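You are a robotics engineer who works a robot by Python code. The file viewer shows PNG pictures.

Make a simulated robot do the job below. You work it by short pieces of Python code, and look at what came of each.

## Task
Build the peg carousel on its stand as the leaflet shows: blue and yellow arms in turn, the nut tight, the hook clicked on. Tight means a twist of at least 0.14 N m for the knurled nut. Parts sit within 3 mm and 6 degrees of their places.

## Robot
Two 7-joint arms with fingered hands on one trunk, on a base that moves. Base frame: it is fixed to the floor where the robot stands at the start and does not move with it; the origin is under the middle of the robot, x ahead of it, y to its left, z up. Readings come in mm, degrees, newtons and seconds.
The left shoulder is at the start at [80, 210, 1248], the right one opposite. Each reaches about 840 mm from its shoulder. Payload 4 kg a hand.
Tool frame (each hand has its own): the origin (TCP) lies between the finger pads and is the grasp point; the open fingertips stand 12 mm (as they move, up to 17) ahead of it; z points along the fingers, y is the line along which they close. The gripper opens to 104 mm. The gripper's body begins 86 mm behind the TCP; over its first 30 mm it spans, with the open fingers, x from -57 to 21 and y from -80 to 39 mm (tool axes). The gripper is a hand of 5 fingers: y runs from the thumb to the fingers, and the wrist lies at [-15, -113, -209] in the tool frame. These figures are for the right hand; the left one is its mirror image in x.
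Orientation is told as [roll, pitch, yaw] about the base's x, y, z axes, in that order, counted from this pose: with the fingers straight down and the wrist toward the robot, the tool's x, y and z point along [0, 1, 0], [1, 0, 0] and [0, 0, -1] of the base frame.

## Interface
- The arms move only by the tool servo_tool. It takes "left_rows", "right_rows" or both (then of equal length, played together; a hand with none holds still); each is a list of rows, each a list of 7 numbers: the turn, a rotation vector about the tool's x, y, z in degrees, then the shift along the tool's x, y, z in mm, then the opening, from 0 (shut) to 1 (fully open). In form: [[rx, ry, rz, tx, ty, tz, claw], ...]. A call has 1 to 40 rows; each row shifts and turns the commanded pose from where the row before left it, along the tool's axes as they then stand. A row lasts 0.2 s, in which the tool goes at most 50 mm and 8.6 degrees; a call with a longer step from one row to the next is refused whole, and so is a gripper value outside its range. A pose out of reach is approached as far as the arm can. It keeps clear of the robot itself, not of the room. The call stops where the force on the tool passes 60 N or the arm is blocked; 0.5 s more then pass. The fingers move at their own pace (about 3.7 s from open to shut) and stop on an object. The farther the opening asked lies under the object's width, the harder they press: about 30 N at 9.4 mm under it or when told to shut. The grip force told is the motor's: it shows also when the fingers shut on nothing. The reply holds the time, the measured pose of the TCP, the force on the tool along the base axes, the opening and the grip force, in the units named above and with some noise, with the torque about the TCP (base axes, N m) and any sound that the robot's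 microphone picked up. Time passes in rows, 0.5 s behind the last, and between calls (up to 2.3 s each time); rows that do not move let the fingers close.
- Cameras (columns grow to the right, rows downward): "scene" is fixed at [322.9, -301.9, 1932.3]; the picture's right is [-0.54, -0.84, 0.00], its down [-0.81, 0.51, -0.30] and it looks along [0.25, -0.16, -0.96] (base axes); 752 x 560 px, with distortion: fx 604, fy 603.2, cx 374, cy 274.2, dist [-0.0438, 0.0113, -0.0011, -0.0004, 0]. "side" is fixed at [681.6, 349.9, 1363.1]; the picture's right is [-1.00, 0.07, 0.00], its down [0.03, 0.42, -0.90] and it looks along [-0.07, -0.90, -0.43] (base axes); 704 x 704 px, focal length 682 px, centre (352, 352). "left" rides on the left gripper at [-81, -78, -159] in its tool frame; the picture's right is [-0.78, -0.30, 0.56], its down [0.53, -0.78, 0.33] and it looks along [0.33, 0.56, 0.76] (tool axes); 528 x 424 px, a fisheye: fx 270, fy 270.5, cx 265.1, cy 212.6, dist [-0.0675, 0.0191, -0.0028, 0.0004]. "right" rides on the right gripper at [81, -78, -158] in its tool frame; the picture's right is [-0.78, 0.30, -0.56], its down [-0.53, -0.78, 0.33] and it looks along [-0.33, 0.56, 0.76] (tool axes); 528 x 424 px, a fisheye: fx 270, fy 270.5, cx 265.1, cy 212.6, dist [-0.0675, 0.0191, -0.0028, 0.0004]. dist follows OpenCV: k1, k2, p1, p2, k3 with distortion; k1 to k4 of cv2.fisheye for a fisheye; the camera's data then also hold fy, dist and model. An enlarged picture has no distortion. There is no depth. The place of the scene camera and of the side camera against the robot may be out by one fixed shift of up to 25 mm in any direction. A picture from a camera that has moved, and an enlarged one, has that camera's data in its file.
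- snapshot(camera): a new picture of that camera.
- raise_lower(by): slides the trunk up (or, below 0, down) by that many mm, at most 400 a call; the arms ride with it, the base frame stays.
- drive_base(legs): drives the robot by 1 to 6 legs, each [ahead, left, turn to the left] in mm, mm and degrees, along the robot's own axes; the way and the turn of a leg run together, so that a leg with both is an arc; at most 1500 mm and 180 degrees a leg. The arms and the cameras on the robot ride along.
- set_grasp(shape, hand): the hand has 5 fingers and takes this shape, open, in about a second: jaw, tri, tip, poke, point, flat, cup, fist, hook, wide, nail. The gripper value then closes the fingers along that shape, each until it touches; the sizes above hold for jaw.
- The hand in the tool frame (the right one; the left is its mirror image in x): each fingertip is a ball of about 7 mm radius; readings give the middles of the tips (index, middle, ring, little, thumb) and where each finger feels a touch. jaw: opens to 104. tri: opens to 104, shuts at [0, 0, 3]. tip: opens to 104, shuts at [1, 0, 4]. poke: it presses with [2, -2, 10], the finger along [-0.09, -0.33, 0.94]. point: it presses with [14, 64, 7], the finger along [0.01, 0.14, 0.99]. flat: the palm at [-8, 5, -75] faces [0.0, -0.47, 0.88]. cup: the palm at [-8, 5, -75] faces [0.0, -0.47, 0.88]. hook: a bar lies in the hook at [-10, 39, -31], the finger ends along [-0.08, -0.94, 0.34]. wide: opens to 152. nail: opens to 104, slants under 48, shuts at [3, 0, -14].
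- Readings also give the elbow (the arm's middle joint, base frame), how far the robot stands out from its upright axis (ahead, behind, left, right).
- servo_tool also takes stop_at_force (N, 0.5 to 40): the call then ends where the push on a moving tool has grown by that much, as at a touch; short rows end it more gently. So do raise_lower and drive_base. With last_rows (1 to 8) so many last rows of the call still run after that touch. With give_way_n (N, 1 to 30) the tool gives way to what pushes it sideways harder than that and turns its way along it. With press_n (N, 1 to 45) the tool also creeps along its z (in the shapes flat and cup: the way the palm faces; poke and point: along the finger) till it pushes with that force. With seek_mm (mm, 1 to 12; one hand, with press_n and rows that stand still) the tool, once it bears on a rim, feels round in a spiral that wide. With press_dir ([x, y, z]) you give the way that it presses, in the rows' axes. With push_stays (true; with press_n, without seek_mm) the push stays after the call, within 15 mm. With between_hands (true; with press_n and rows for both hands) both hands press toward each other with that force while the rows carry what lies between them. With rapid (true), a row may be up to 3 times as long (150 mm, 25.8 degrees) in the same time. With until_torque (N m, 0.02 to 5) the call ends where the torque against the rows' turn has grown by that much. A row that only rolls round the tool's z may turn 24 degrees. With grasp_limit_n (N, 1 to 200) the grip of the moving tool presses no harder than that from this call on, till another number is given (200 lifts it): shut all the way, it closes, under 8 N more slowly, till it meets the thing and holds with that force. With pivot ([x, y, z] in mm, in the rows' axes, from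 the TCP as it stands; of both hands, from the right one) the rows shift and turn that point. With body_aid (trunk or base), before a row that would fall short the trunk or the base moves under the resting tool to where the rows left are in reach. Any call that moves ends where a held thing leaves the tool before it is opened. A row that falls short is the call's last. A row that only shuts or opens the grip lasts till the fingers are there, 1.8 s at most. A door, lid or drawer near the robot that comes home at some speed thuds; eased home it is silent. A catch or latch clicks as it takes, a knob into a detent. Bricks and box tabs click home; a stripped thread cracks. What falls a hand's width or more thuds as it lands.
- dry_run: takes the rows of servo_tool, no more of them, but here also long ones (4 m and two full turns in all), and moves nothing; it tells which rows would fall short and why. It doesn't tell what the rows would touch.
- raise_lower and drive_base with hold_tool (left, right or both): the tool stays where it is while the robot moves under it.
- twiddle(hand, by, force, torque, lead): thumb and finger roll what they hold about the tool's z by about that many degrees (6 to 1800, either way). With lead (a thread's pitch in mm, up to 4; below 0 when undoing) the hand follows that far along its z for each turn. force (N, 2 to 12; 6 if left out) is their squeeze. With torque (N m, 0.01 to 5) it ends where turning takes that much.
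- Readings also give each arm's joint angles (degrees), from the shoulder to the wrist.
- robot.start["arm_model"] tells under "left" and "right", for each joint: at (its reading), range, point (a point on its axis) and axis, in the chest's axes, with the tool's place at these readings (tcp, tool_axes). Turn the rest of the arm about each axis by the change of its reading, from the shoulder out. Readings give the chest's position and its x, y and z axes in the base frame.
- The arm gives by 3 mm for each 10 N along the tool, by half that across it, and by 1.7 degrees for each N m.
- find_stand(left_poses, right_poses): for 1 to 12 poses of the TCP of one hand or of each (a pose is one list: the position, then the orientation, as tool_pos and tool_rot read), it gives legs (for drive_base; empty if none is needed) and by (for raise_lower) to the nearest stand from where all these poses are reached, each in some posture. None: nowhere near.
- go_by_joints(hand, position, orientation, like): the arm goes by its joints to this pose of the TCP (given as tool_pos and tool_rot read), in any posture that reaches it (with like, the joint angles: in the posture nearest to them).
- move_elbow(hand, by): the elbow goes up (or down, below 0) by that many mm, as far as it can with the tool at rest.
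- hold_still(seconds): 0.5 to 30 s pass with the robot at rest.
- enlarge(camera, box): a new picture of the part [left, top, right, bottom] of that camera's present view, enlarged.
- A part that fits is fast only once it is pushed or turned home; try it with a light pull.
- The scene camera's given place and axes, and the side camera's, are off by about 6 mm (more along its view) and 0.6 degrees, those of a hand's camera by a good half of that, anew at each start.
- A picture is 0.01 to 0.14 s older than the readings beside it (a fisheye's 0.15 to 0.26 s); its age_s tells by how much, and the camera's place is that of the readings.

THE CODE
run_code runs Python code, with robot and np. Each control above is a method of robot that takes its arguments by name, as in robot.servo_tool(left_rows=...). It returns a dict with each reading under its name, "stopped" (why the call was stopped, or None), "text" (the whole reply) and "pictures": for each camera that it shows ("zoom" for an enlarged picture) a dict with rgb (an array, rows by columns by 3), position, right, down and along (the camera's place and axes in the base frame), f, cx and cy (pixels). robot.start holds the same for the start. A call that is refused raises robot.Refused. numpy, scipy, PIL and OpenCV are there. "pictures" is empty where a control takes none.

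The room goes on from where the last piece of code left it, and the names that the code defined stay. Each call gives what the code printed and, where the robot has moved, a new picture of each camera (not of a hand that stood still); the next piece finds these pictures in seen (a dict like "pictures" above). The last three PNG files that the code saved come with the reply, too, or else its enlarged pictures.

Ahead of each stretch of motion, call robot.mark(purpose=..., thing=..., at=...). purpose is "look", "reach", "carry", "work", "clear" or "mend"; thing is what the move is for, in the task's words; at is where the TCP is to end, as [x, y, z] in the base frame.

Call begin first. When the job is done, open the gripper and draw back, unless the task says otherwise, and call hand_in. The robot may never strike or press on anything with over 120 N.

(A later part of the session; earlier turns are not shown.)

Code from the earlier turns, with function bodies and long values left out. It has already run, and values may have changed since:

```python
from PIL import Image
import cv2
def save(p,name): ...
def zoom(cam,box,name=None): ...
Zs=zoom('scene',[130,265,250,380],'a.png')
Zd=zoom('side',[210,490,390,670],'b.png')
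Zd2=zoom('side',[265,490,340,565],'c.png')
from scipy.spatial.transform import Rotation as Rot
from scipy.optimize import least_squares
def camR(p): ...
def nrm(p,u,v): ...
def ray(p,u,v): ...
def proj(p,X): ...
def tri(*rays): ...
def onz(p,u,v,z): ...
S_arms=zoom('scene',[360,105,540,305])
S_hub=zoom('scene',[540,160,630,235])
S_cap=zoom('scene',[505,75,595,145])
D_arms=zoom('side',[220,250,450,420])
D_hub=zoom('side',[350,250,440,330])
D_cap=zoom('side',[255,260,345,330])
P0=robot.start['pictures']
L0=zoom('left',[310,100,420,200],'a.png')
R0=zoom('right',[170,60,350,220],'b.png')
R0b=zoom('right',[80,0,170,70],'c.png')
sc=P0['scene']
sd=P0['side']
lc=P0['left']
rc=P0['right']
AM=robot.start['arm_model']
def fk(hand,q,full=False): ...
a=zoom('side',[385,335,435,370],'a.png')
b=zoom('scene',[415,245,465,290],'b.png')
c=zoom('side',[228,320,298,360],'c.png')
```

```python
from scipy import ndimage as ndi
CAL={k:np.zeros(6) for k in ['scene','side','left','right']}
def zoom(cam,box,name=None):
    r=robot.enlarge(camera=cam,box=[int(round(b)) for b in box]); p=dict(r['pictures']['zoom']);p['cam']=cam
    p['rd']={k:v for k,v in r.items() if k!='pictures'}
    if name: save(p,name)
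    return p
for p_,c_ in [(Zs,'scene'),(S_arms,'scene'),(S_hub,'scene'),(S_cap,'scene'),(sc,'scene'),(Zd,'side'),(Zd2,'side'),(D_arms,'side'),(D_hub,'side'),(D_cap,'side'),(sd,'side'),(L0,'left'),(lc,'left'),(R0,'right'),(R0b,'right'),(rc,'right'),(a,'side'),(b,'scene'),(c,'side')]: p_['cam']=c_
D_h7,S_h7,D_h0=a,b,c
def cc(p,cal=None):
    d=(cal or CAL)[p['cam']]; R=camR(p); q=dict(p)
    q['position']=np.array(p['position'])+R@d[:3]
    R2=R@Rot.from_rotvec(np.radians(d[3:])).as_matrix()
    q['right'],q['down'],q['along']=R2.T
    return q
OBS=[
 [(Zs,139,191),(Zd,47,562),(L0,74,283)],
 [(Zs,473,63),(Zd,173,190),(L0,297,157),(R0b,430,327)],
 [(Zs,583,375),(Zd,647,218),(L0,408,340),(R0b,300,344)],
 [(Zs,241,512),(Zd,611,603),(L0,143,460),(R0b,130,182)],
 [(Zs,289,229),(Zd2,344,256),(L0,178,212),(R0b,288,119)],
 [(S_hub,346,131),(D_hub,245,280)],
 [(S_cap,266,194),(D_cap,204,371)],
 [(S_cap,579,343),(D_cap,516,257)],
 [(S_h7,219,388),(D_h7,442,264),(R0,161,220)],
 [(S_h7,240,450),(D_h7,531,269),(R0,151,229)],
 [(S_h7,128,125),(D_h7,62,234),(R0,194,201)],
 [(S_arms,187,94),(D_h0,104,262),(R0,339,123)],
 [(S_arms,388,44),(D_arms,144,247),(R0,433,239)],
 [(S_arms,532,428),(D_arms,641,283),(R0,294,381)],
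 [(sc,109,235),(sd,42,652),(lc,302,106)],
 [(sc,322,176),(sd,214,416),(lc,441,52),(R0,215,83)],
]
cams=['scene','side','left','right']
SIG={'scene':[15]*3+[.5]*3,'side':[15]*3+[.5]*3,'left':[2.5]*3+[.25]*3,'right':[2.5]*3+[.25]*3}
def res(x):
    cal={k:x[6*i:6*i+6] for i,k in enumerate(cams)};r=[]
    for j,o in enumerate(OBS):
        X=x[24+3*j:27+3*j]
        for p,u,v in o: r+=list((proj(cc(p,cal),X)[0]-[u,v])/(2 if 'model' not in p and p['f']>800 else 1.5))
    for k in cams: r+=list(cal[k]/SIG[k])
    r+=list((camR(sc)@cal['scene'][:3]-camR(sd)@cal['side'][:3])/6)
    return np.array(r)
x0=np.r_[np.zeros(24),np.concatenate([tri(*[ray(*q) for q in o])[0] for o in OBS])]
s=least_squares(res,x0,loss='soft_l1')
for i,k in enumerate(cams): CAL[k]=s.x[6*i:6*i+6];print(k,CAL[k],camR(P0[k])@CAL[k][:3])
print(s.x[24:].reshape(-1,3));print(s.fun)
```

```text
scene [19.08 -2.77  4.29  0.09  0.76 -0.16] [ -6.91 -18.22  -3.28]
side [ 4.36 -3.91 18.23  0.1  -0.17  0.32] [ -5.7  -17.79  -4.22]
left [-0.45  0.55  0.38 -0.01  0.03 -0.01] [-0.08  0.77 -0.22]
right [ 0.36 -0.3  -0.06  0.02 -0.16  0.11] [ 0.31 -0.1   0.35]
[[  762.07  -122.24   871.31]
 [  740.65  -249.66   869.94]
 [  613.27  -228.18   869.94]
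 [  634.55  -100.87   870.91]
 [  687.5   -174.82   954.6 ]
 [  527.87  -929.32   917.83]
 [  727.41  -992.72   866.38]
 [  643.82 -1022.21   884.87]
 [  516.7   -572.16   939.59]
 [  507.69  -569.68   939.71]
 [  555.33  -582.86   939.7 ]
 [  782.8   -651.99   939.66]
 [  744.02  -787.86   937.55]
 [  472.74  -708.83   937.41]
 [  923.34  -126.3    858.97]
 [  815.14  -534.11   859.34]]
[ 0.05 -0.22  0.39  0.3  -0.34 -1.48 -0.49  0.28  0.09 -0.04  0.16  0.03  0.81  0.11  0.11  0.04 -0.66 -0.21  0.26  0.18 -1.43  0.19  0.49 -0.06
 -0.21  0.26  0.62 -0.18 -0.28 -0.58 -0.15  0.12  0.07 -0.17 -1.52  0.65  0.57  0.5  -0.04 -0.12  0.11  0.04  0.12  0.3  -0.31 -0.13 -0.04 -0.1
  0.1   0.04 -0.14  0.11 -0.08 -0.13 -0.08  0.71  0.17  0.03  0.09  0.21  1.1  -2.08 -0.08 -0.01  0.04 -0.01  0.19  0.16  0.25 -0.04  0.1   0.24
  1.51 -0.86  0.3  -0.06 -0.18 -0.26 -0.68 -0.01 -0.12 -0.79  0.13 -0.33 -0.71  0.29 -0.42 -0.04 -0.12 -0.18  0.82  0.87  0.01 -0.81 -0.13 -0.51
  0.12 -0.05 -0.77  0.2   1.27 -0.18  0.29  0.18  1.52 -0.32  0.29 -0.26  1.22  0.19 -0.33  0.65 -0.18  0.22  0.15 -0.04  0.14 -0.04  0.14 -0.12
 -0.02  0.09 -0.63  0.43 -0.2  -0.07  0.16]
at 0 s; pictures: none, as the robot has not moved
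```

```python
def loft(rings,cap0=True,cap1=True):
    n=len(rings[0]);V=np.concatenate(rings);return V,('loft',n,len(rings),cap0,cap1)
def faces_of(t):
    _,n,m,c0,c1=t;F=[]
    for k in range(m-1):
        for i in range(n): F.append([k*n+i,k*n+(i+1)%n,(k+1)*n+(i+1)%n,(k+1)*n+i])
    if c0:F.append(list(range(n))[::-1])
    if c1:F.append(list(range((m-1)*n,m*n)))
    return F
def octa(af,z):
    a=np.radians(22.5+45*np.arange(8));r=af/2/np.cos(np.radians(22.5));return np.c_[r*np.cos(a),r*np.sin(a),np.full(8,z)]
def circ(r,z,n=32):
    a=2*np.pi*np.arange(n)/n;r=r*(1+np.pi**2/(3*n*n));return np.c_[r*np.cos(a),r*np.sin(a),np.full(n,z)]
def poly(P,z): P=np.array(P,float);return np.c_[P,np.full(len(P),z)]
def rrect(x0,x1,y0,y1,r,z,k=4):
    P=[]
    for (cx,cy,a0) in [(x1,y1,0),(x0,y1,90),(x0,y0,180),(x1,y0,270)]:
        a=np.radians(a0+np.linspace(0,90,k+1));P.append(np.c_[cx+r*np.cos(a),cy+r*np.sin(a)])
    return poly(np.concatenate(P),z)
def rbox(x0,x1,y0,y1,z0,z1,r):
    rings=[]
    for a in np.radians([-85,-67.5,-45,-22.5,0]): rings.append(rrect(x0+r,x1-r,y0+r,y1-r,r*np.cos(a),z0+r+r*np.sin(a)))
    for a in np.radians([0,22.5,45,67.5,85]): rings.append(rrect(x0+r,x1-r,y0+r,y1-r,r*np.cos(a),z1-r+r*np.sin(a)))
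    return loft(rings)
def m_stand(d):
    So,Sh,Sc,Si,cz,dp,pr,ph,pw=d
    return [loft([octa(So,-Sh),octa(So,0),octa(Sc,0),octa(Si,-cz),octa(Si,-dp)]),loft([circ(pr,-ph),circ(pr,-Sh)],False,False),rbox(-pw/2,pw/2,-pw/2,pw/2,-ph-12,-ph,2)]
def m_hub(d):
    af,r1,r2,sw,nw,H,ff,fh,br,bh=d;A=af/2;P=[]
    base=np.array([(A,-A*np.tan(np.pi/8)),(A,-nw/2),(r2,-nw/2),(r2,-sw/2),(r1,-sw/2),(r1,sw/2),(r2,sw/2),(r2,nw/2),(A,nw/2)])
    for k in range(8):
        c,s_=np.cos(k*np.pi/4),np.sin(k*np.pi/4);P.append(base@np.array([[c,s_],[-s_,c]]))
    P=np.concatenate(P)
    return [loft([poly(P,-20),poly(P,0)],False,True),loft([octa(af,-H),octa(af,-20)],True,False),loft([octa(ff-3,-H-fh),octa(ff,-H-fh+2),octa(ff,-H)],False,False),loft([circ(br,0,16),circ(br,bh-1.3,16),circ(br-1.1,bh,16)],False,True)]
def m_arm(d):
    hw,ht,nw,nl,bw,L,H,r=d;h=ht/2
    T=[(-h,-hw/2),(h,-hw/2),(h,-nw/2),(nl+1,-nw/2),(nl+1,nw/2),(h,nw/2),(h,hw/2),(-h,hw/2)]
    return [loft([poly(T,-H+2.5),poly(T,0)],False,True),loft([poly([(-h+1.2,-hw/2+1.5),(h-1.2,-hw/2+1.5),(h-1.2,hw/2-1.5),(-h+1.2,hw/2-1.5)],-H),poly([(-h,-hw/2),(h,-hw/2),(h,hw/2),(-h,hw/2)],-H+2.5)],True,False),rbox(nl,L,-bw/2,bw/2,-H,0,r)]
def m_cap(d):
    R,t,r,H,hr=d
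    return [loft([circ(R,0),circ(R,t),circ(r,t),circ(r,H-1),circ(r-1,H),circ(hr,H),circ(hr,0)],True,False)]
def m_nut(d):
    R,H,r,h=d
    return [loft([circ(R-1,0),circ(R,1),circ(R,H-1),circ(R-1,H),circ(r,H),circ(r,H+h-1),circ(r-1,H+h)],True,True)]
MOD={'stand':m_stand,'hub':m_hub,'arm':m_arm,'cap':m_cap,'nut':m_nut}
PAR={'d_stand':np.array([41,21,35,31.5,2.5,12,11,84,130.]),'d_hub':np.array([58,18,24,10,6,24,30,12,4,26.]),'d_arm':np.array([9,5,5,12.5,8,140,20,1.5]),
     'd_cap':np.array([29,4,15,12,4.5]),'d_nut':np.array([15,20,4,12.])}
for k in cams: PAR['c_'+k]=CAL[k]
def earclip(P,idx):
    n=np.zeros(3)
    for i in range(len(idx)): n+=np.cross(P[idx[i]],P[idx[(i+1)%len(idx)]])
    n/=np.linalg.norm(n)+1e-12
    if len(idx)==4: return n,[idx[:3],[idx[0],idx[2],idx[3]]]
    idx=list(idx);T=[];g=0
    while len(idx)>3 and g<5000:
        g+=1;i=g%len(idx);a,b,c=idx[i-1],idx[i],idx[(i+1)%len(idx)]
        if np.cross(P[b]-P[a],P[c]-P[b])@n<=1e-12: continue
        o=P[[j for j in idx if j not in(a,b,c)]]
        if np.any((np.cross(P[b]-P[a],o-P[a])@n>0)&(np.cross(P[c]-P[b],o-P[b])@n>0)&(np.cross(P[a]-P[c],o-P[c])@n>0)): continue
        T.append([a,b,c]);idx.pop(i)
    T.append(idx[:3]);return n,T
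def verts(kind,d): return np.concatenate([v for v,t in MOD[kind](d)])
_TOPO={}
def topo(kind):
    key=(kind,tuple(np.round(PAR['d_'+kind],1)))
    if key in _TOPO: return _TOPO[key]
    parts=MOD[kind](PAR['d_'+kind]);V=np.concatenate([v for v,t in parts]);F=[];o=0;pid=[]
    for pi,(v,t) in enumerate(parts): F+=[[i+o for i in f] for f in faces_of(t)];o+=len(v);pid+=[pi]*len(v)
    N=[];T=[];E={}
    for fi,f in enumerate(F):
        n,t=earclip(V,f);N.append(n);T+=t
        for i in range(len(f)): E.setdefault(tuple(sorted((f[i],f[(i+1)%len(f)]))),[]).append(fi)
    N=np.array(N);E=[(k,v) for k,v in E.items() if len(v)==2]
    e=np.array([k for k,v in E]);ff=np.array([v for k,v in E])
    _TOPO[key]=dict(T=np.array(T),e=e,n1=N[ff[:,0]],n2=N[ff[:,1]],pid=np.array(pid));return _TOPO[key]
def poseR(x): return (Rot.from_euler('z',x[5],degrees=True)*Rot.from_rotvec(np.radians([x[3],x[4],0]))).as_matrix()
def kind_of(name): return name.split('_')[0].rstrip('0123456789')
def objT(name,par=None,p=None):
    x=(par or PAR)[name];R=poseR(x);t=x[:3]
    if '_h' in name:
        Rt,tt=p['tool'];return Rt@R,Rt@t+tt
    return R,t
def ccp(p,par=None):
    par=par or PAR;d=par['c_'+p['cam']]
    if p.get('jit') in par: d=d+par[p['jit']]
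    return cc(p,{p['cam']:d})
def occluded(o,P,TV):
    D=o-P;L=np.linalg.norm(D,axis=1);D=D/L[:,None]
    e1=TV[:,1]-TV[:,0];e2=TV[:,2]-TV[:,0];s_=o-TV[:,0];n=np.cross(e1,e2)
    det=D@n.T;det[np.abs(det)<1e-9]=1e-9
    u=D@np.cross(s_,e2).T/det;v=D@np.cross(e1,s_).T/det;t=np.sum(s_*n,1)/det
    return np.any((u>1e-4)&(v>1e-4)&(u+v<1-1e-4)&(t<L[:,None]-0.4)&(t>0),1)
def samples(p,name,occ=(),step=5,parts=None):
    q=ccp(p);k=kind_of(name);tp=topo(k);R,t=objT(name,p=p);V=verts(k,PAR['d_'+k])@R.T+t;o=q['position']
    e=tp['e'];view=o-V[e[:,0]];f1=np.sum((tp['n1']@R.T)*view,1)>0;f2=np.sum((tp['n2']@R.T)*view,1)>0
    cre=np.sum(tp['n1']*tp['n2'],1)<np.cos(np.radians(28))
    sel=(f1!=f2)|(cre&f1&f2)
    if parts is not None: sel&=np.isin(tp['pid'][e[:,0]],parts)
    e=e[sel];uv=proj(q,V);I=[];J=[];Tt=[];rng=np.random.default_rng(0)
    for i,j in e:
        l=np.linalg.norm(uv[j]-uv[i]);n=int(min(l,3000)/step)
        if n==0 and rng.random()<l/step: n=1
        for m in range(n): I.append(i);J.append(j);Tt.append((m+.5)/n)
    I,J,Tt=np.array(I,int),np.array(J,int),np.array(Tt);P=V[I]+(V[J]-V[I])*Tt[:,None];U=proj(q,P);h,w=p['rgb'].shape[:2]
    ok=(U[:,0]>6)&(U[:,0]<w-6)&(U[:,1]>6)&(U[:,1]<h-6)&((P-o)@q['along']>10)
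    I,J,Tt,P,U=I[ok],J[ok],Tt[ok],P[ok],U[ok]
    if len(I):
        TV=[V[tp['T']]]
        for n_ in occ:
            if n_==name: continue
            k2=kind_of(n_);R2,t2=objT(n_,p=p);TV.append((verts(k2,PAR['d_'+k2])@R2.T+t2)[topo(k2)['T']])
        ok=~occluded(o,P,np.concatenate(TV))
        if 'mask' in p: ok&=~p['mask'][U[:,1].astype(int),U[:,0].astype(int)]
        I,J,Tt,U=I[ok],J[ok],Tt[ok],U[ok]
    tg=uv[J]-uv[I];tg/=np.linalg.norm(tg,axis=1)[:,None]+1e-9
    return dict(p=p,name=name,I=I,J=J,t=Tt,U=U,tg=tg,n=np.c_[-tg[:,1],tg[:,0]])
def measure(S,rng=8,thr=2.0):
    p=S['p']
    if 'sm' not in p: p['sm']=ndi.gaussian_filter(p['rgb'].astype(np.float32),(1.0,1.0,0))
    if len(S['I'])==0: S['M']=S['U'];S['w']=np.zeros(0);return S
    s_=np.arange(-rng-1,rng+1.01,.5);pr=0
    for dt in(-1.5,0,1.5):
        X=S['U'][:,None]+S['n'][:,None]*s_[None,:,None]+S['tg'][:,None]*dt-0.5
        pr=pr+np.stack([ndi.map_coordinates(p['sm'][...,c],[X[...,1],X[...,0]],order=1,mode='nearest') for c in range(3)],-1)/3
    g=np.linalg.norm(pr[:,2:]-pr[:,:-2],axis=2);ss=s_[1:-1]
    pk=np.zeros_like(g,bool);pk[:,1:-1]=(g[:,1:-1]>=g[:,2:])&(g[:,1:-1]>g[:,:-2])&(g[:,1:-1]>thr)
    sc_=pk*np.sqrt(g)*np.exp(-.5*(ss/(rng*.7))**2);k=sc_.argmax(1);r=np.arange(len(k));ok=sc_[r,k]>0;k=np.clip(k,1,len(ss)-2)
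    a,b,c=g[r,k-1],g[r,k],g[r,k+1];off=ss[k]+.25*(a-c)/np.minimum(a-2*b+c,-1e-6)
    S=dict(S);S['M']=S['U']+S['n']*off[:,None];S['w']=np.minimum(1,b/8)
    for key in['I','J','t','U','tg','n','M','w']: S[key]=S[key][ok]
    return S
def solve(SS,free,extra=None,fs=0.7,ret=False):
    # free: name -> (prior mean or None, sigmas; 0 = fixed)
    keys=[(k,np.nonzero(np.array(sg)>0)[0]) for k,(m,sg) in free.items()]
    x0=np.concatenate([PAR[k][ix] for k,ix in keys])
    pm=np.concatenate([(PAR[k] if free[k][0] is None else np.array(free[k][0],float))[ix] for k,ix in keys]);ps=np.concatenate([np.array(free[k][1],float)[ix] for k,ix in keys])
    def unpack(x):
        par=dict(PAR);o=0
        for k,ix in keys: v=PAR[k].copy();v[ix]=x[o:o+len(ix)];par[k]=v;o+=len(ix)
        return par
    cache={};vc={}
    def rs(par):
        out=[]
        for si,S in enumerate(SS):
            if len(S['I'])==0: out.append(np.zeros(0));continue
            k=kind_of(S['name']);p=S['p'];key=(si,par['d_'+k].tobytes(),par[S['name']].tobytes(),par['c_'+p['cam']].tobytes(),par[p['jit']].tobytes() if p.get('jit') in par else 0)
            if key not in cache:
                if (k,key[1]) not in vc: vc[(k,key[1])]=verts(k,par['d_'+k])
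                V=vc[(k,key[1])];R,t=objT(S['name'],par,p);P=(V[S['I']]+(V[S['J']]-V[S['I']])*S['t'][:,None])@R.T+t
                cache[key]=np.sum((proj(ccp(p,par),P)-S['M'])*S['n'],1)
            out.append(cache[key])
        return out
    W=np.concatenate([S['w']*S.get('gain',1) for S in SS]);x=x0.copy();ne=len(W)
    def f(x):
        par=unpack(x);return np.concatenate(rs(par)+[(x-pm)/ps]+([extra(par)] if extra else []))
    for it in range(2):
        r0=f(x);Jm=np.array([(f(x+1e-3*np.eye(len(x))[i])-r0)/1e-3 for i in range(len(x))]).T;dx=np.zeros(len(x))
        for j in range(12):
            r=r0+Jm@dx;w=np.ones(len(r));sc_=max(fs,1.5*np.median(np.abs(r[:ne]))) if ne else 1;w[:ne]=W*0.1/(1+(r[:ne]/sc_)**2)**2/0.25
            H=Jm.T@(Jm*w[:,None]);dx=-np.linalg.solve(H,Jm.T@(w*r0))
        x=x+dx;cache.clear()
    PAR.update(unpack(x));sdv=np.sqrt(np.diag(np.linalg.inv(H)));o=0;SD={}
    for k,ix in keys: v=np.zeros(len(PAR[k]));v[ix]=sdv[o:o+len(ix)];SD[k]=v;o+=len(ix)
    return SD,[(S['p']['cam'],S['name'],len(r),round(float(np.median(np.abs(r))),2)) for S,r in zip(SS,rs(PAR)) if len(r)]
def fit(pairs,free,rngs=(14,8,5,3),occ=(),extra=None,step=5):
    free={k:((PAR[k].copy() if m is None else m),sg) for k,(m,sg) in free.items()}
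    for rg in rngs:
        SS=[measure(samples(q[0],q[1],occ,step,q[2] if len(q)>2 else None),rg) for q in pairs]
        out=solve(SS,free,extra)
    return out
def draw(p,names,fn=None,occ=None):
    im=p['rgb'].copy()
    for n in names:
        S=samples(p,n,names if occ is None else occ,3)
        for u,v in S['U']: im[int(v),int(u)]=[255,0,255]
    if fn: Image.fromarray(im).save(fn)
    return im
def mosaic(ims,fn,h=560):
    Image.fromarray(np.hstack([np.pad(i,((0,max(x.shape[0] for x in ims)-i.shape[0]),(0,4),(0,0))) for i in ims])).save(fn)
PAR['stand']=np.array([687.5,-174.8,954.6,0,0,-9.5])
PAR['hub']=np.array([527.9,-929.3,892,0,0,-10.])
hs=[ (305,66),(392,98),(434,176),(417,225),(324,282),(240,250),(196,172),(224,95)]
for uv in hs:
    X=onz(ccp(S_hub),*uv,892)-PAR['hub'][:3];print(X,np.hypot(*X[:2]),np.degrees(np.arctan2(X[1],X[0]))%45-22.5)
print(tri(ray(ccp(S_hub),316,177),ray(ccp(D_hub),244,372)))
print(fit([(Zs,'stand'),(Zd,'stand'),(Zd2,'stand'),(L0,'stand')],{'stand':(None,[3,3,3,0,0,3]),'d_stand':(None,[3]*9)}))
print(PAR['stand'],PAR['d_stand'])
mosaic([draw(Zs,['stand']),draw(Zd2,['stand'])],'a.png');mosaic([draw(S_hub,['hub']),draw(D_hub,['hub'])],'b.png')
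```

```text
[ 25.61 -18.08   0.  ] 31.349867419110748 -12.722444822180975
[  6.39 -31.53   0.  ] 32.1714113196231 -11.038573299683577
[-16.79 -26.85   0.  ] 31.67212890473232 -9.520843721961626
[-25.3  -14.49   0.  ] 29.153334078709666 7.2947310999931005
[-25.16  15.67   0.  ] 29.637886570133233 -9.419464207666664
[-6.67 28.38  0.  ] 29.15460590710328 -9.2649249848414
[16.7  24.48  0.  ] 29.632477396846998 -11.804521140634812
[30.2   4.88  0.  ] 30.596069037107018 -13.315075895032425
(array([ 527.35, -929.77,  893.05]), [0.51, 0.51])
({'stand': array([0.01, 0.03, 0.03, 0.  , 0.  , 0.03]), 'd_stand': array([0.02, 0.03, 0.03, 0.05, 0.04, 0.04, 0.03, 0.05, 0.06])}, [('scene', 'stand', 577, 0.25), ('side', 'stand', 717, 0.24), ('side', 'stand', 1079, 0.28), ('left', 'stand', 393, 0.46)])
[ 687.69 -174.7   954.29    0.      0.     -9.54] [ 42.36  20.25  36.09  32.77   2.13  14.25  11.01  83.38 131.13]
at 0 s; pictures: a.png, b.png
```

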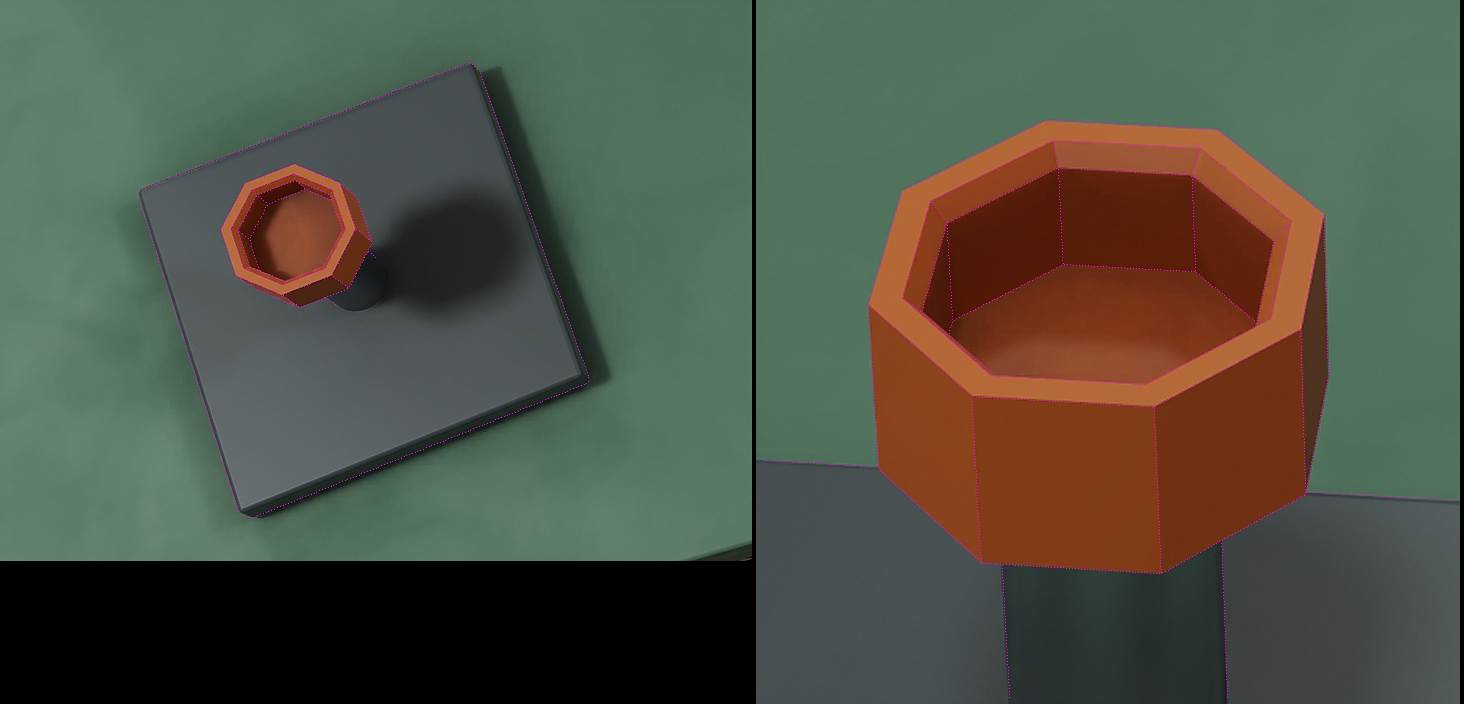

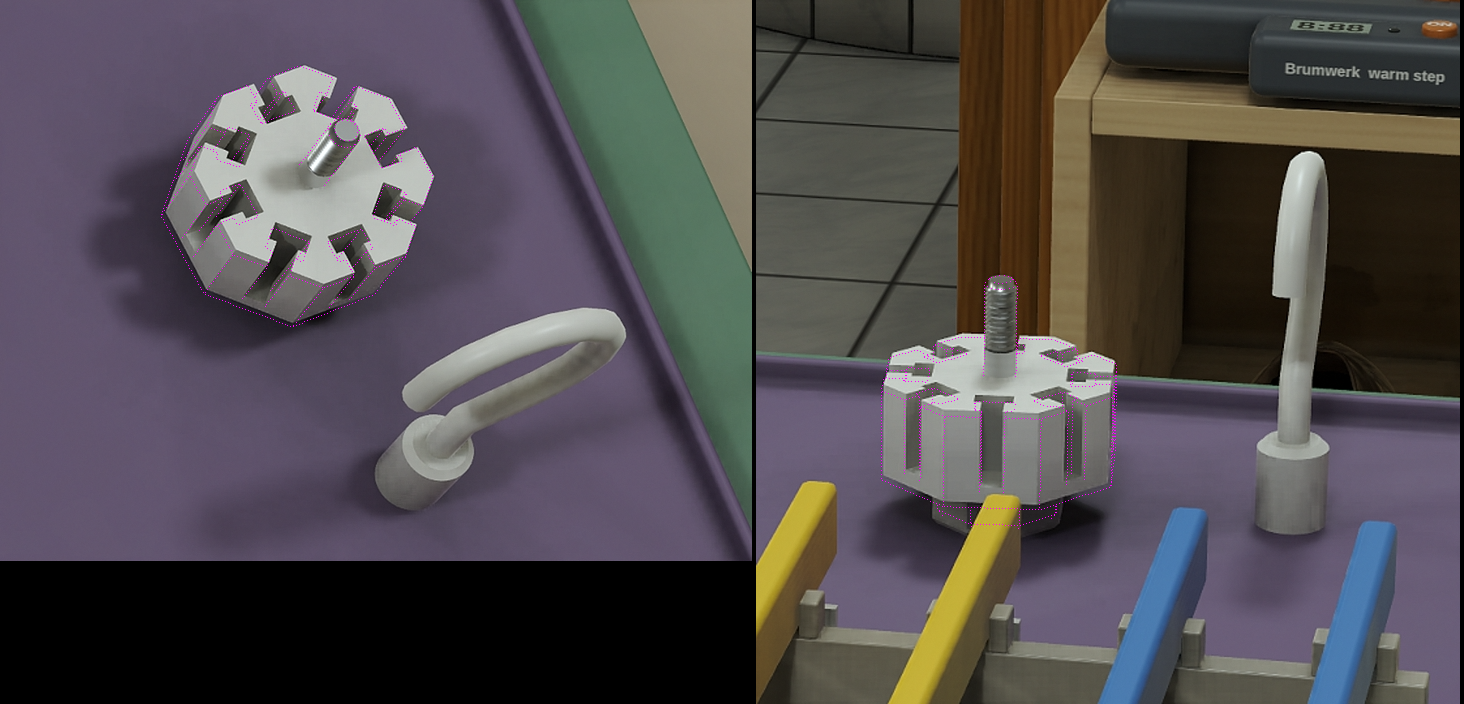

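```python
import time
t0=time.time()
PAR['hub']=np.array([528.,-930.3,893.2,0,0,-11.]);PAR['d_hub']=np.array([56,17.5,23,10,6,24,32,14,4,25.])
print(fit([(S_hub,'hub'),(D_hub,'hub')],{'hub':(None,[3,3,3,0,0,3]),'d_hub':(None,[1]*10)},rngs=(8,5,3)))
print(PAR['hub'],PAR['d_hub'])
h0=np.array([782.8,-652,939.5]);h7=np.array([511.5,-573.3,939.5])
ARMS=['arm%d'%i for i in range(8)]
for i in range(8): PAR[ARMS[i]]=np.r_[h0+(h7-h0)*i/7,0,0.5,-106]
S_a1=zoom('scene',[375,112,485,205]);S_a2=zoom('scene',[400,185,515,290]);D_a1=zoom('side',[228,285,345,375]);D_a2=zoom('side',[325,290,440,375])
prs=[(p,n) for n in ARMS for p in (S_a1,S_a2,D_a1,D_a2)]
print(fit(prs,{**{n:(None,[3,3,3,0,1,3]) for n in ARMS},'d_arm':(None,[1,1,1,1,1,2,1,.3])},rngs=(10,6,4),step=7)[1])
for n in ARMS: print(PAR[n])
print(PAR['d_arm'])
PAR['cap']=np.array([727.4,-992.7,854.5,0,0,0]);PAR['nut']=np.array([643.8,-1022.2,854.5,0,0,0])
print(fit([(S_cap,'cap'),(D_cap,'cap'),(S_cap,'nut'),(D_cap,'nut')],{'cap':(None,[3,3,3,0,0,0]),'nut':(None,[3,3,3,0,0,0]),'d_cap':(None,[2]*5),'d_nut':(None,[2]*4)},occ=ARMS[:2]))
print(PAR['cap'],PAR['d_cap'],PAR['nut'],PAR['d_nut'])
mosaic([draw(S_hub,['hub']),draw(D_hub,['hub'])],'a.png');mosaic([draw(S_a2,ARMS),draw(D_a2,ARMS)],'b.png');mosaic([draw(S_cap,['cap','nut']),draw(D_cap,['cap','nut'])],'c.png');print(time.time()-t0)
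```

```text
({'hub': array([0.02, 0.05, 0.05, 0.  , 0.  , 0.06]), 'd_hub': array([0.05, 0.05, 0.06, 0.1 , 0.06, 0.08, 0.3 , 0.4 , 0.06, 0.15])}, [('scene', 'hub', 626, 0.14), ('side', 'hub', 592, 0.35)])
[ 527.79 -929.68  893.16    0.      0.    -10.99] [56.82 16.99 22.04  9.83  5.8  24.25 32.56 14.11  3.92 24.85]
[('scene', 'arm0', 153, 0.1), ('side', 'arm0', 120, 0.31), ('scene', 'arm1', 153, 0.1), ('side', 'arm1', 118, 0.34), ('scene', 'arm2', 154, 0.12), ('side', 'arm2', 118, 0.38), ('scene', 'arm3', 156, 0.14), ('scene', 'arm3', 83, 0.27), ('side', 'arm3', 115, 0.28), ('side', 'arm3', 41, 0.37), ('scene', 'arm4', 50, 0.12), ('scene', 'arm4', 137, 0.14), ('side', 'arm4', 55, 0.13), ('side', 'arm4', 116, 0.14), ('scene', 'arm5', 140, 0.06), ('side', 'arm5', 114, 0.16), ('scene', 'arm6', 139, 0.14), ('side', 'arm6', 113, 0.25), ('scene', 'arm7', 141, 0.23), ('side', 'arm7', 116, 0.56)]
[ 782.86 -651.84  939.75    0.      0.67 -105.7 ]
[ 744.07 -640.48  939.79    0.      0.66 -105.76]
[ 705.27 -629.03  939.88    0.      0.51 -105.88]
[ 666.52 -617.73  939.88    0.      0.46 -105.96]
[ 627.73 -606.45  939.89    0.      0.47 -105.97]
[ 588.99 -595.18  939.9     0.      0.46 -105.99]
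[ 550.24 -583.94  939.86    0.      0.46 -106.03]
[ 511.44 -572.68  939.88    0.      0.54 -106.03]
[  9.18   4.82   5.17  12.9    7.85 142.35  17.91   1.78]
({'cap': array([0.04, 0.07, 0.11, 0.  , 0.  , 0.  ]), 'nut': array([0.05, 0.1 , 0.12, 0.  , 0.  , 0.  ]), 'd_cap': array([0.04, 0.11, 0.05, 0.11, 0.11]), 'd_nut': array([0.04, 0.13, 0.08, 0.16])}, [('scene', 'cap', 338, 0.16), ('side', 'cap', 184, 0.48), ('scene', 'nut', 207, 0.3), ('side', 'nut', 150, 0.46)])
[ 727.48 -992.98  854.13    0.      0.      0.  ] [29.43  4.03 15.22 12.07  4.47] [  644.06 -1023.26   852.69     0.       0.       0.  ] [15.25 19.76  3.92 12.3 ]
7.018390417098999
at 0 s; pictures: a.png, b.png, c.png
```

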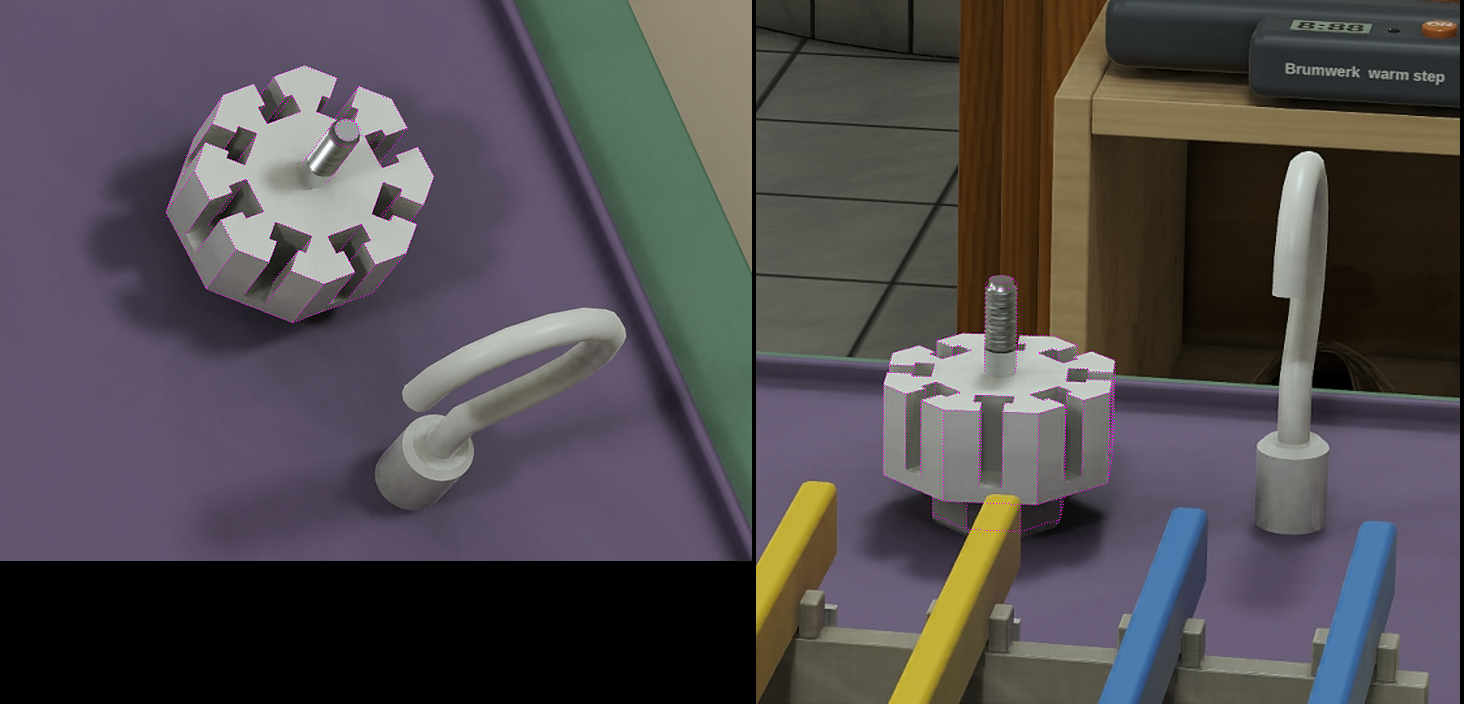

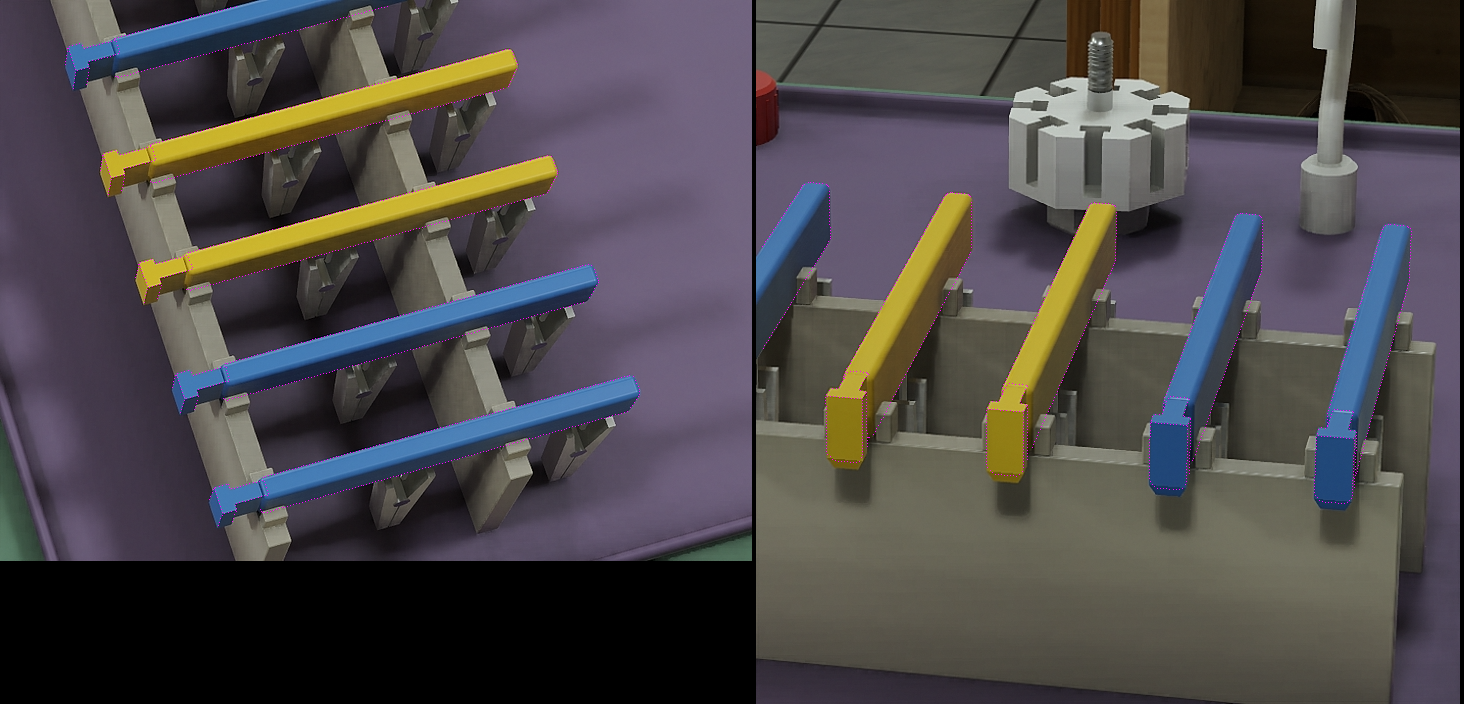

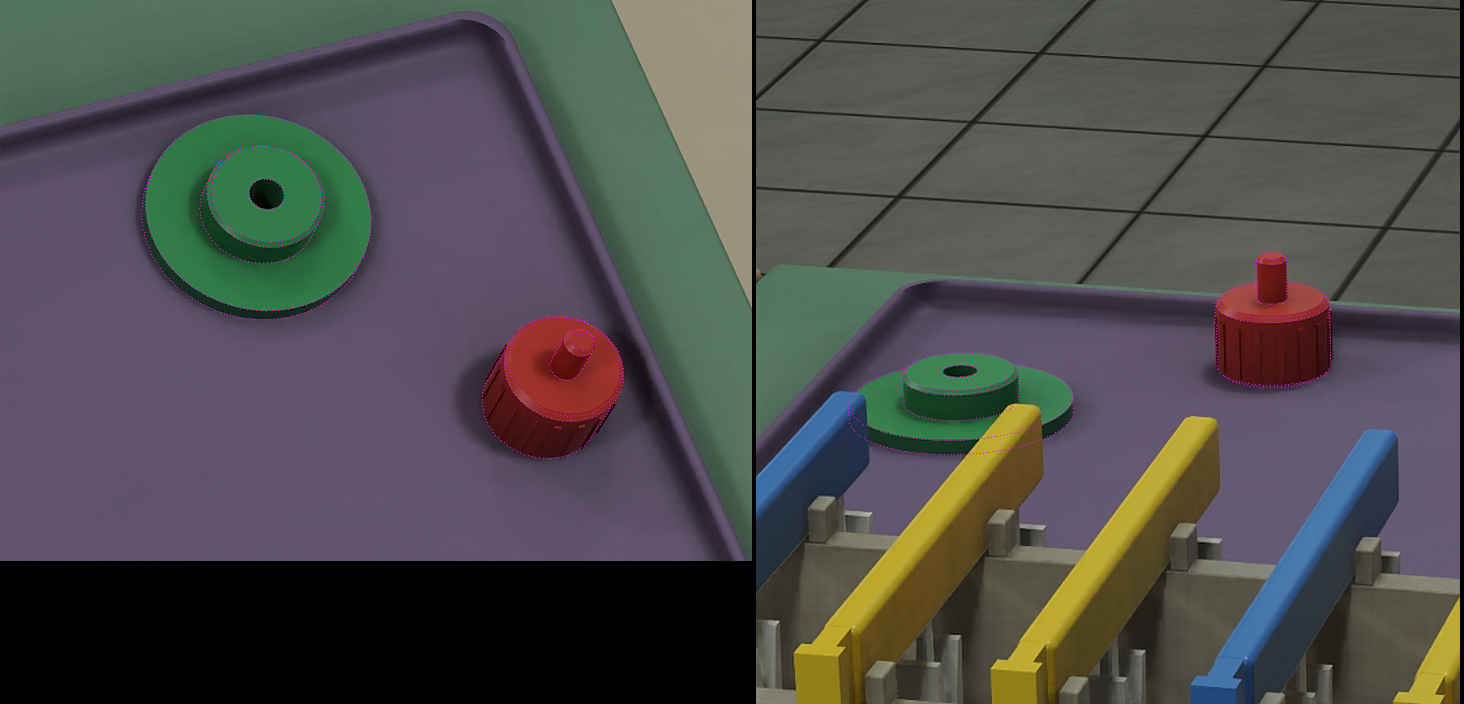

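```python
def m_hub(d):
    af,r1,r2,sw,nw,H,ff,fh,br,bh=d;A=af/2;P=[]
    base=np.array([(A,-A*np.tan(np.pi/8)),(A,-nw/2),(r2,-nw/2),(r2,-sw/2),(r1,-sw/2),(r1,sw/2),(r2,sw/2),(r2,nw/2),(A,nw/2)])
    for k in range(8):
        c,s_=np.cos(k*np.pi/4),np.sin(k*np.pi/4);P.append(base@np.array([[c,s_],[-s_,c]]))
    P=np.concatenate(P)
    return [loft([poly(P,-18),poly(P,0)],False,True),loft([octa(af,-H),octa(af,-18)],True,False),loft([octa(ff-3,-H-fh),octa(ff,-H-fh+2),octa(ff,-H)],False,False),loft([circ(br,0,16),circ(br,bh-1.3,16),circ(br-1.1,bh,16)],False,True)]
MOD['hub']=m_hub;_TOPO.clear()
S_st=zoom('scene',[135,268,245,375]);D_st=zoom('side',[245,490,360,605])
L_st=zoom('left',[322,108,412,198]);R_a=zoom('right',[205,75,330,185])
PAIRS=[(p,n) for n in ARMS for p in (S_a1,S_a2,D_a1,D_a2,R_a)]+[(S_hub,'hub'),(D_hub,'hub',[0,1,3]),(S_cap,'cap'),(D_cap,'cap'),(S_cap,'nut'),(D_cap,'nut'),(S_st,'stand'),(Zd,'stand'),(D_st,'stand'),(L_st,'stand'),(R0b,'stand')]
for n in ARMS: PAR[n][4]=0;PAR[n][2]-=.5
def cons(par):
    z=np.array([par[n][2] for n in ARMS])
    return np.r_[(z-z.mean())/.03,(par['cap'][2]-par['nut'][2])/.1,(par['hub'][2]-38-par['cap'][2])/.2]
FREE={**{n:(None,[9,9,9,0,0,3]) for n in ARMS},'d_arm':(None,[1,1,1,1,1,2,1,.3]),'hub':(None,[9,9,9,0,0,3]),'d_hub':(None,[1]*10),'stand':(None,[9,9,9,0,0,3]),'d_stand':(None,[2]*9),
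 'cap':(None,[9,9,9,0,0,0]),'nut':(None,[9,9,9,0,0,0]),'d_cap':(None,[2]*5),'d_nut':(None,[2]*4),**{'c_'+k:(np.zeros(6),SIG[k]) for k in cams}}
t0=time.time()
o=fit(PAIRS,FREE,rngs=(8,5,3),occ=ARMS,extra=cons,step=7);print(o[1],time.time()-t0)
for k in FREE: print(k,PAR[k],o[0][k])
```

```text
[('scene', 'arm0', 151, 0.11), ('side', 'arm0', 118, 0.19), ('right', 'arm0', 81, 0.35), ('scene', 'arm1', 152, 0.09), ('side', 'arm1', 117, 0.22), ('right', 'arm1', 80, 0.33), ('scene', 'arm2', 152, 0.12), ('side', 'arm2', 121, 0.24), ('right', 'arm2', 84, 0.18), ('scene', 'arm3', 154, 0.22), ('scene', 'arm3', 81, 0.16), ('side', 'arm3', 117, 0.23), ('side', 'arm3', 41, 0.23), ('right', 'arm3', 90, 0.19), ('scene', 'arm4', 50, 0.2), ('scene', 'arm4', 135, 0.08), ('side', 'arm4', 55, 0.13), ('side', 'arm4', 116, 0.09), ('right', 'arm4', 94, 0.14), ('scene', 'arm5', 135, 0.07), ('side', 'arm5', 115, 0.17), ('right', 'arm5', 97, 0.09), ('scene', 'arm6', 138, 0.09), ('side', 'arm6', 112, 0.15), ('right', 'arm6', 103, 0.17), ('scene', 'arm7', 143, 0.14), ('side', 'arm7', 116, 0.37), ('right', 'arm7', 109, 0.14), ('scene', 'hub', 433, 0.08), ('side', 'hub', 367, 0.18), ('scene', 'cap', 213, 0.11), ('side', 'cap', 128, 0.13), ('scene', 'nut', 115, 0.55), ('side', 'nut', 84, 0.53), ('scene', 'stand', 443, 0.1), ('side', 'stand', 501, 0.11), ('side', 'stand', 576, 0.1), ('left', 'stand', 347, 0.15), ('right', 'stand', 210, 0.34)] 3.0184953212738037
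arm0 [ 784.35 -652.28  941.55    0.      0.   -106.21] [2.   1.85 1.68 0.   0.   0.14]
arm1 [ 745.53 -640.98  941.55    0.      0.   -106.22] [1.92 1.79 1.68 0.   0.   0.14]
arm2 [ 706.66 -629.66  941.55    0.      0.   -106.21] [1.84 1.74 1.68 0.   0.   0.14]
arm3 [ 667.83 -618.36  941.55    0.      0.   -106.22] [1.77 1.69 1.68 0.   0.   0.14]
arm4 [ 629.   -607.09  941.55    0.      0.   -106.22] [1.7  1.65 1.68 0.   0.   0.14]
arm5 [ 590.16 -595.81  941.55    0.      0.   -106.21] [1.64 1.61 1.68 0.   0.   0.14]
arm6 [ 551.35 -584.47  941.55    0.      0.   -106.22] [1.59 1.58 1.68 0.   0.   0.14]
arm7 [ 512.5  -573.17  941.55    0.      0.   -106.21] [1.55 1.55 1.68 0.   0.   0.14]
d_arm [  9.19   4.84   5.19  12.88   7.77 141.92  18.16   1.75] [0.07 0.09 0.1  0.18 0.09 0.47 0.13 0.16]
hub [ 528.3  -928.61  896.78    0.      0.    -11.01] [1.9  2.16 1.77 0.   0.   0.15]
d_hub [56.73 16.95 21.99  9.8   5.79 24.31 32.56 14.11  3.93 24.81] [0.19 0.08 0.1  0.13 0.08 0.12 1.   1.   0.07 0.22]
stand [ 690.19 -174.4   954.33    0.      0.     -9.65] [1.9  1.84 1.67 0.   0.   0.14]
d_stand [ 42.54  20.32  36.29  32.91   2.12  14.24  11.1   83.3  131.65] [0.14 0.09 0.13 0.13 0.06 0.08 0.05 0.28 0.43]
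cap [ 727.63 -991.65  858.67    0.      0.      0.  ] [2.22 2.42 1.79 0.   0.   0.  ]
nut [  644.27 -1021.6    858.66     0.       0.       0.  ] [2.15 2.44 1.79 0.   0.   0.  ]
d_cap [29.36  3.19 15.2  11.28  4.46] [0.11 0.23 0.07 0.22 0.12]
d_nut [15.22 17.76  3.93 12.53] [0.08 0.26 0.09 0.21]
c_scene [22.3  -5.47  1.67  0.04  0.57 -0.11] [1.72 1.62 2.84 0.03 0.06 0.13]
c_side [ 0.3  -2.27 14.83  0.28 -0.01  0.31] [2.54 1.67 3.02 0.03 0.12 0.06]
c_left [-0.01  2.2   0.23  0.24 -0.16 -0.07] [1.84 1.69 1.56 0.11 0.08 0.12]
c_right [-0.38  0.01  1.6   0.19 -0.12  0.23] [1.6  1.67 1.63 0.09 0.05 0.1 ]
at 0 s; pictures: 034_zoom.png, 035_zoom.png, 036_zoom.png
```

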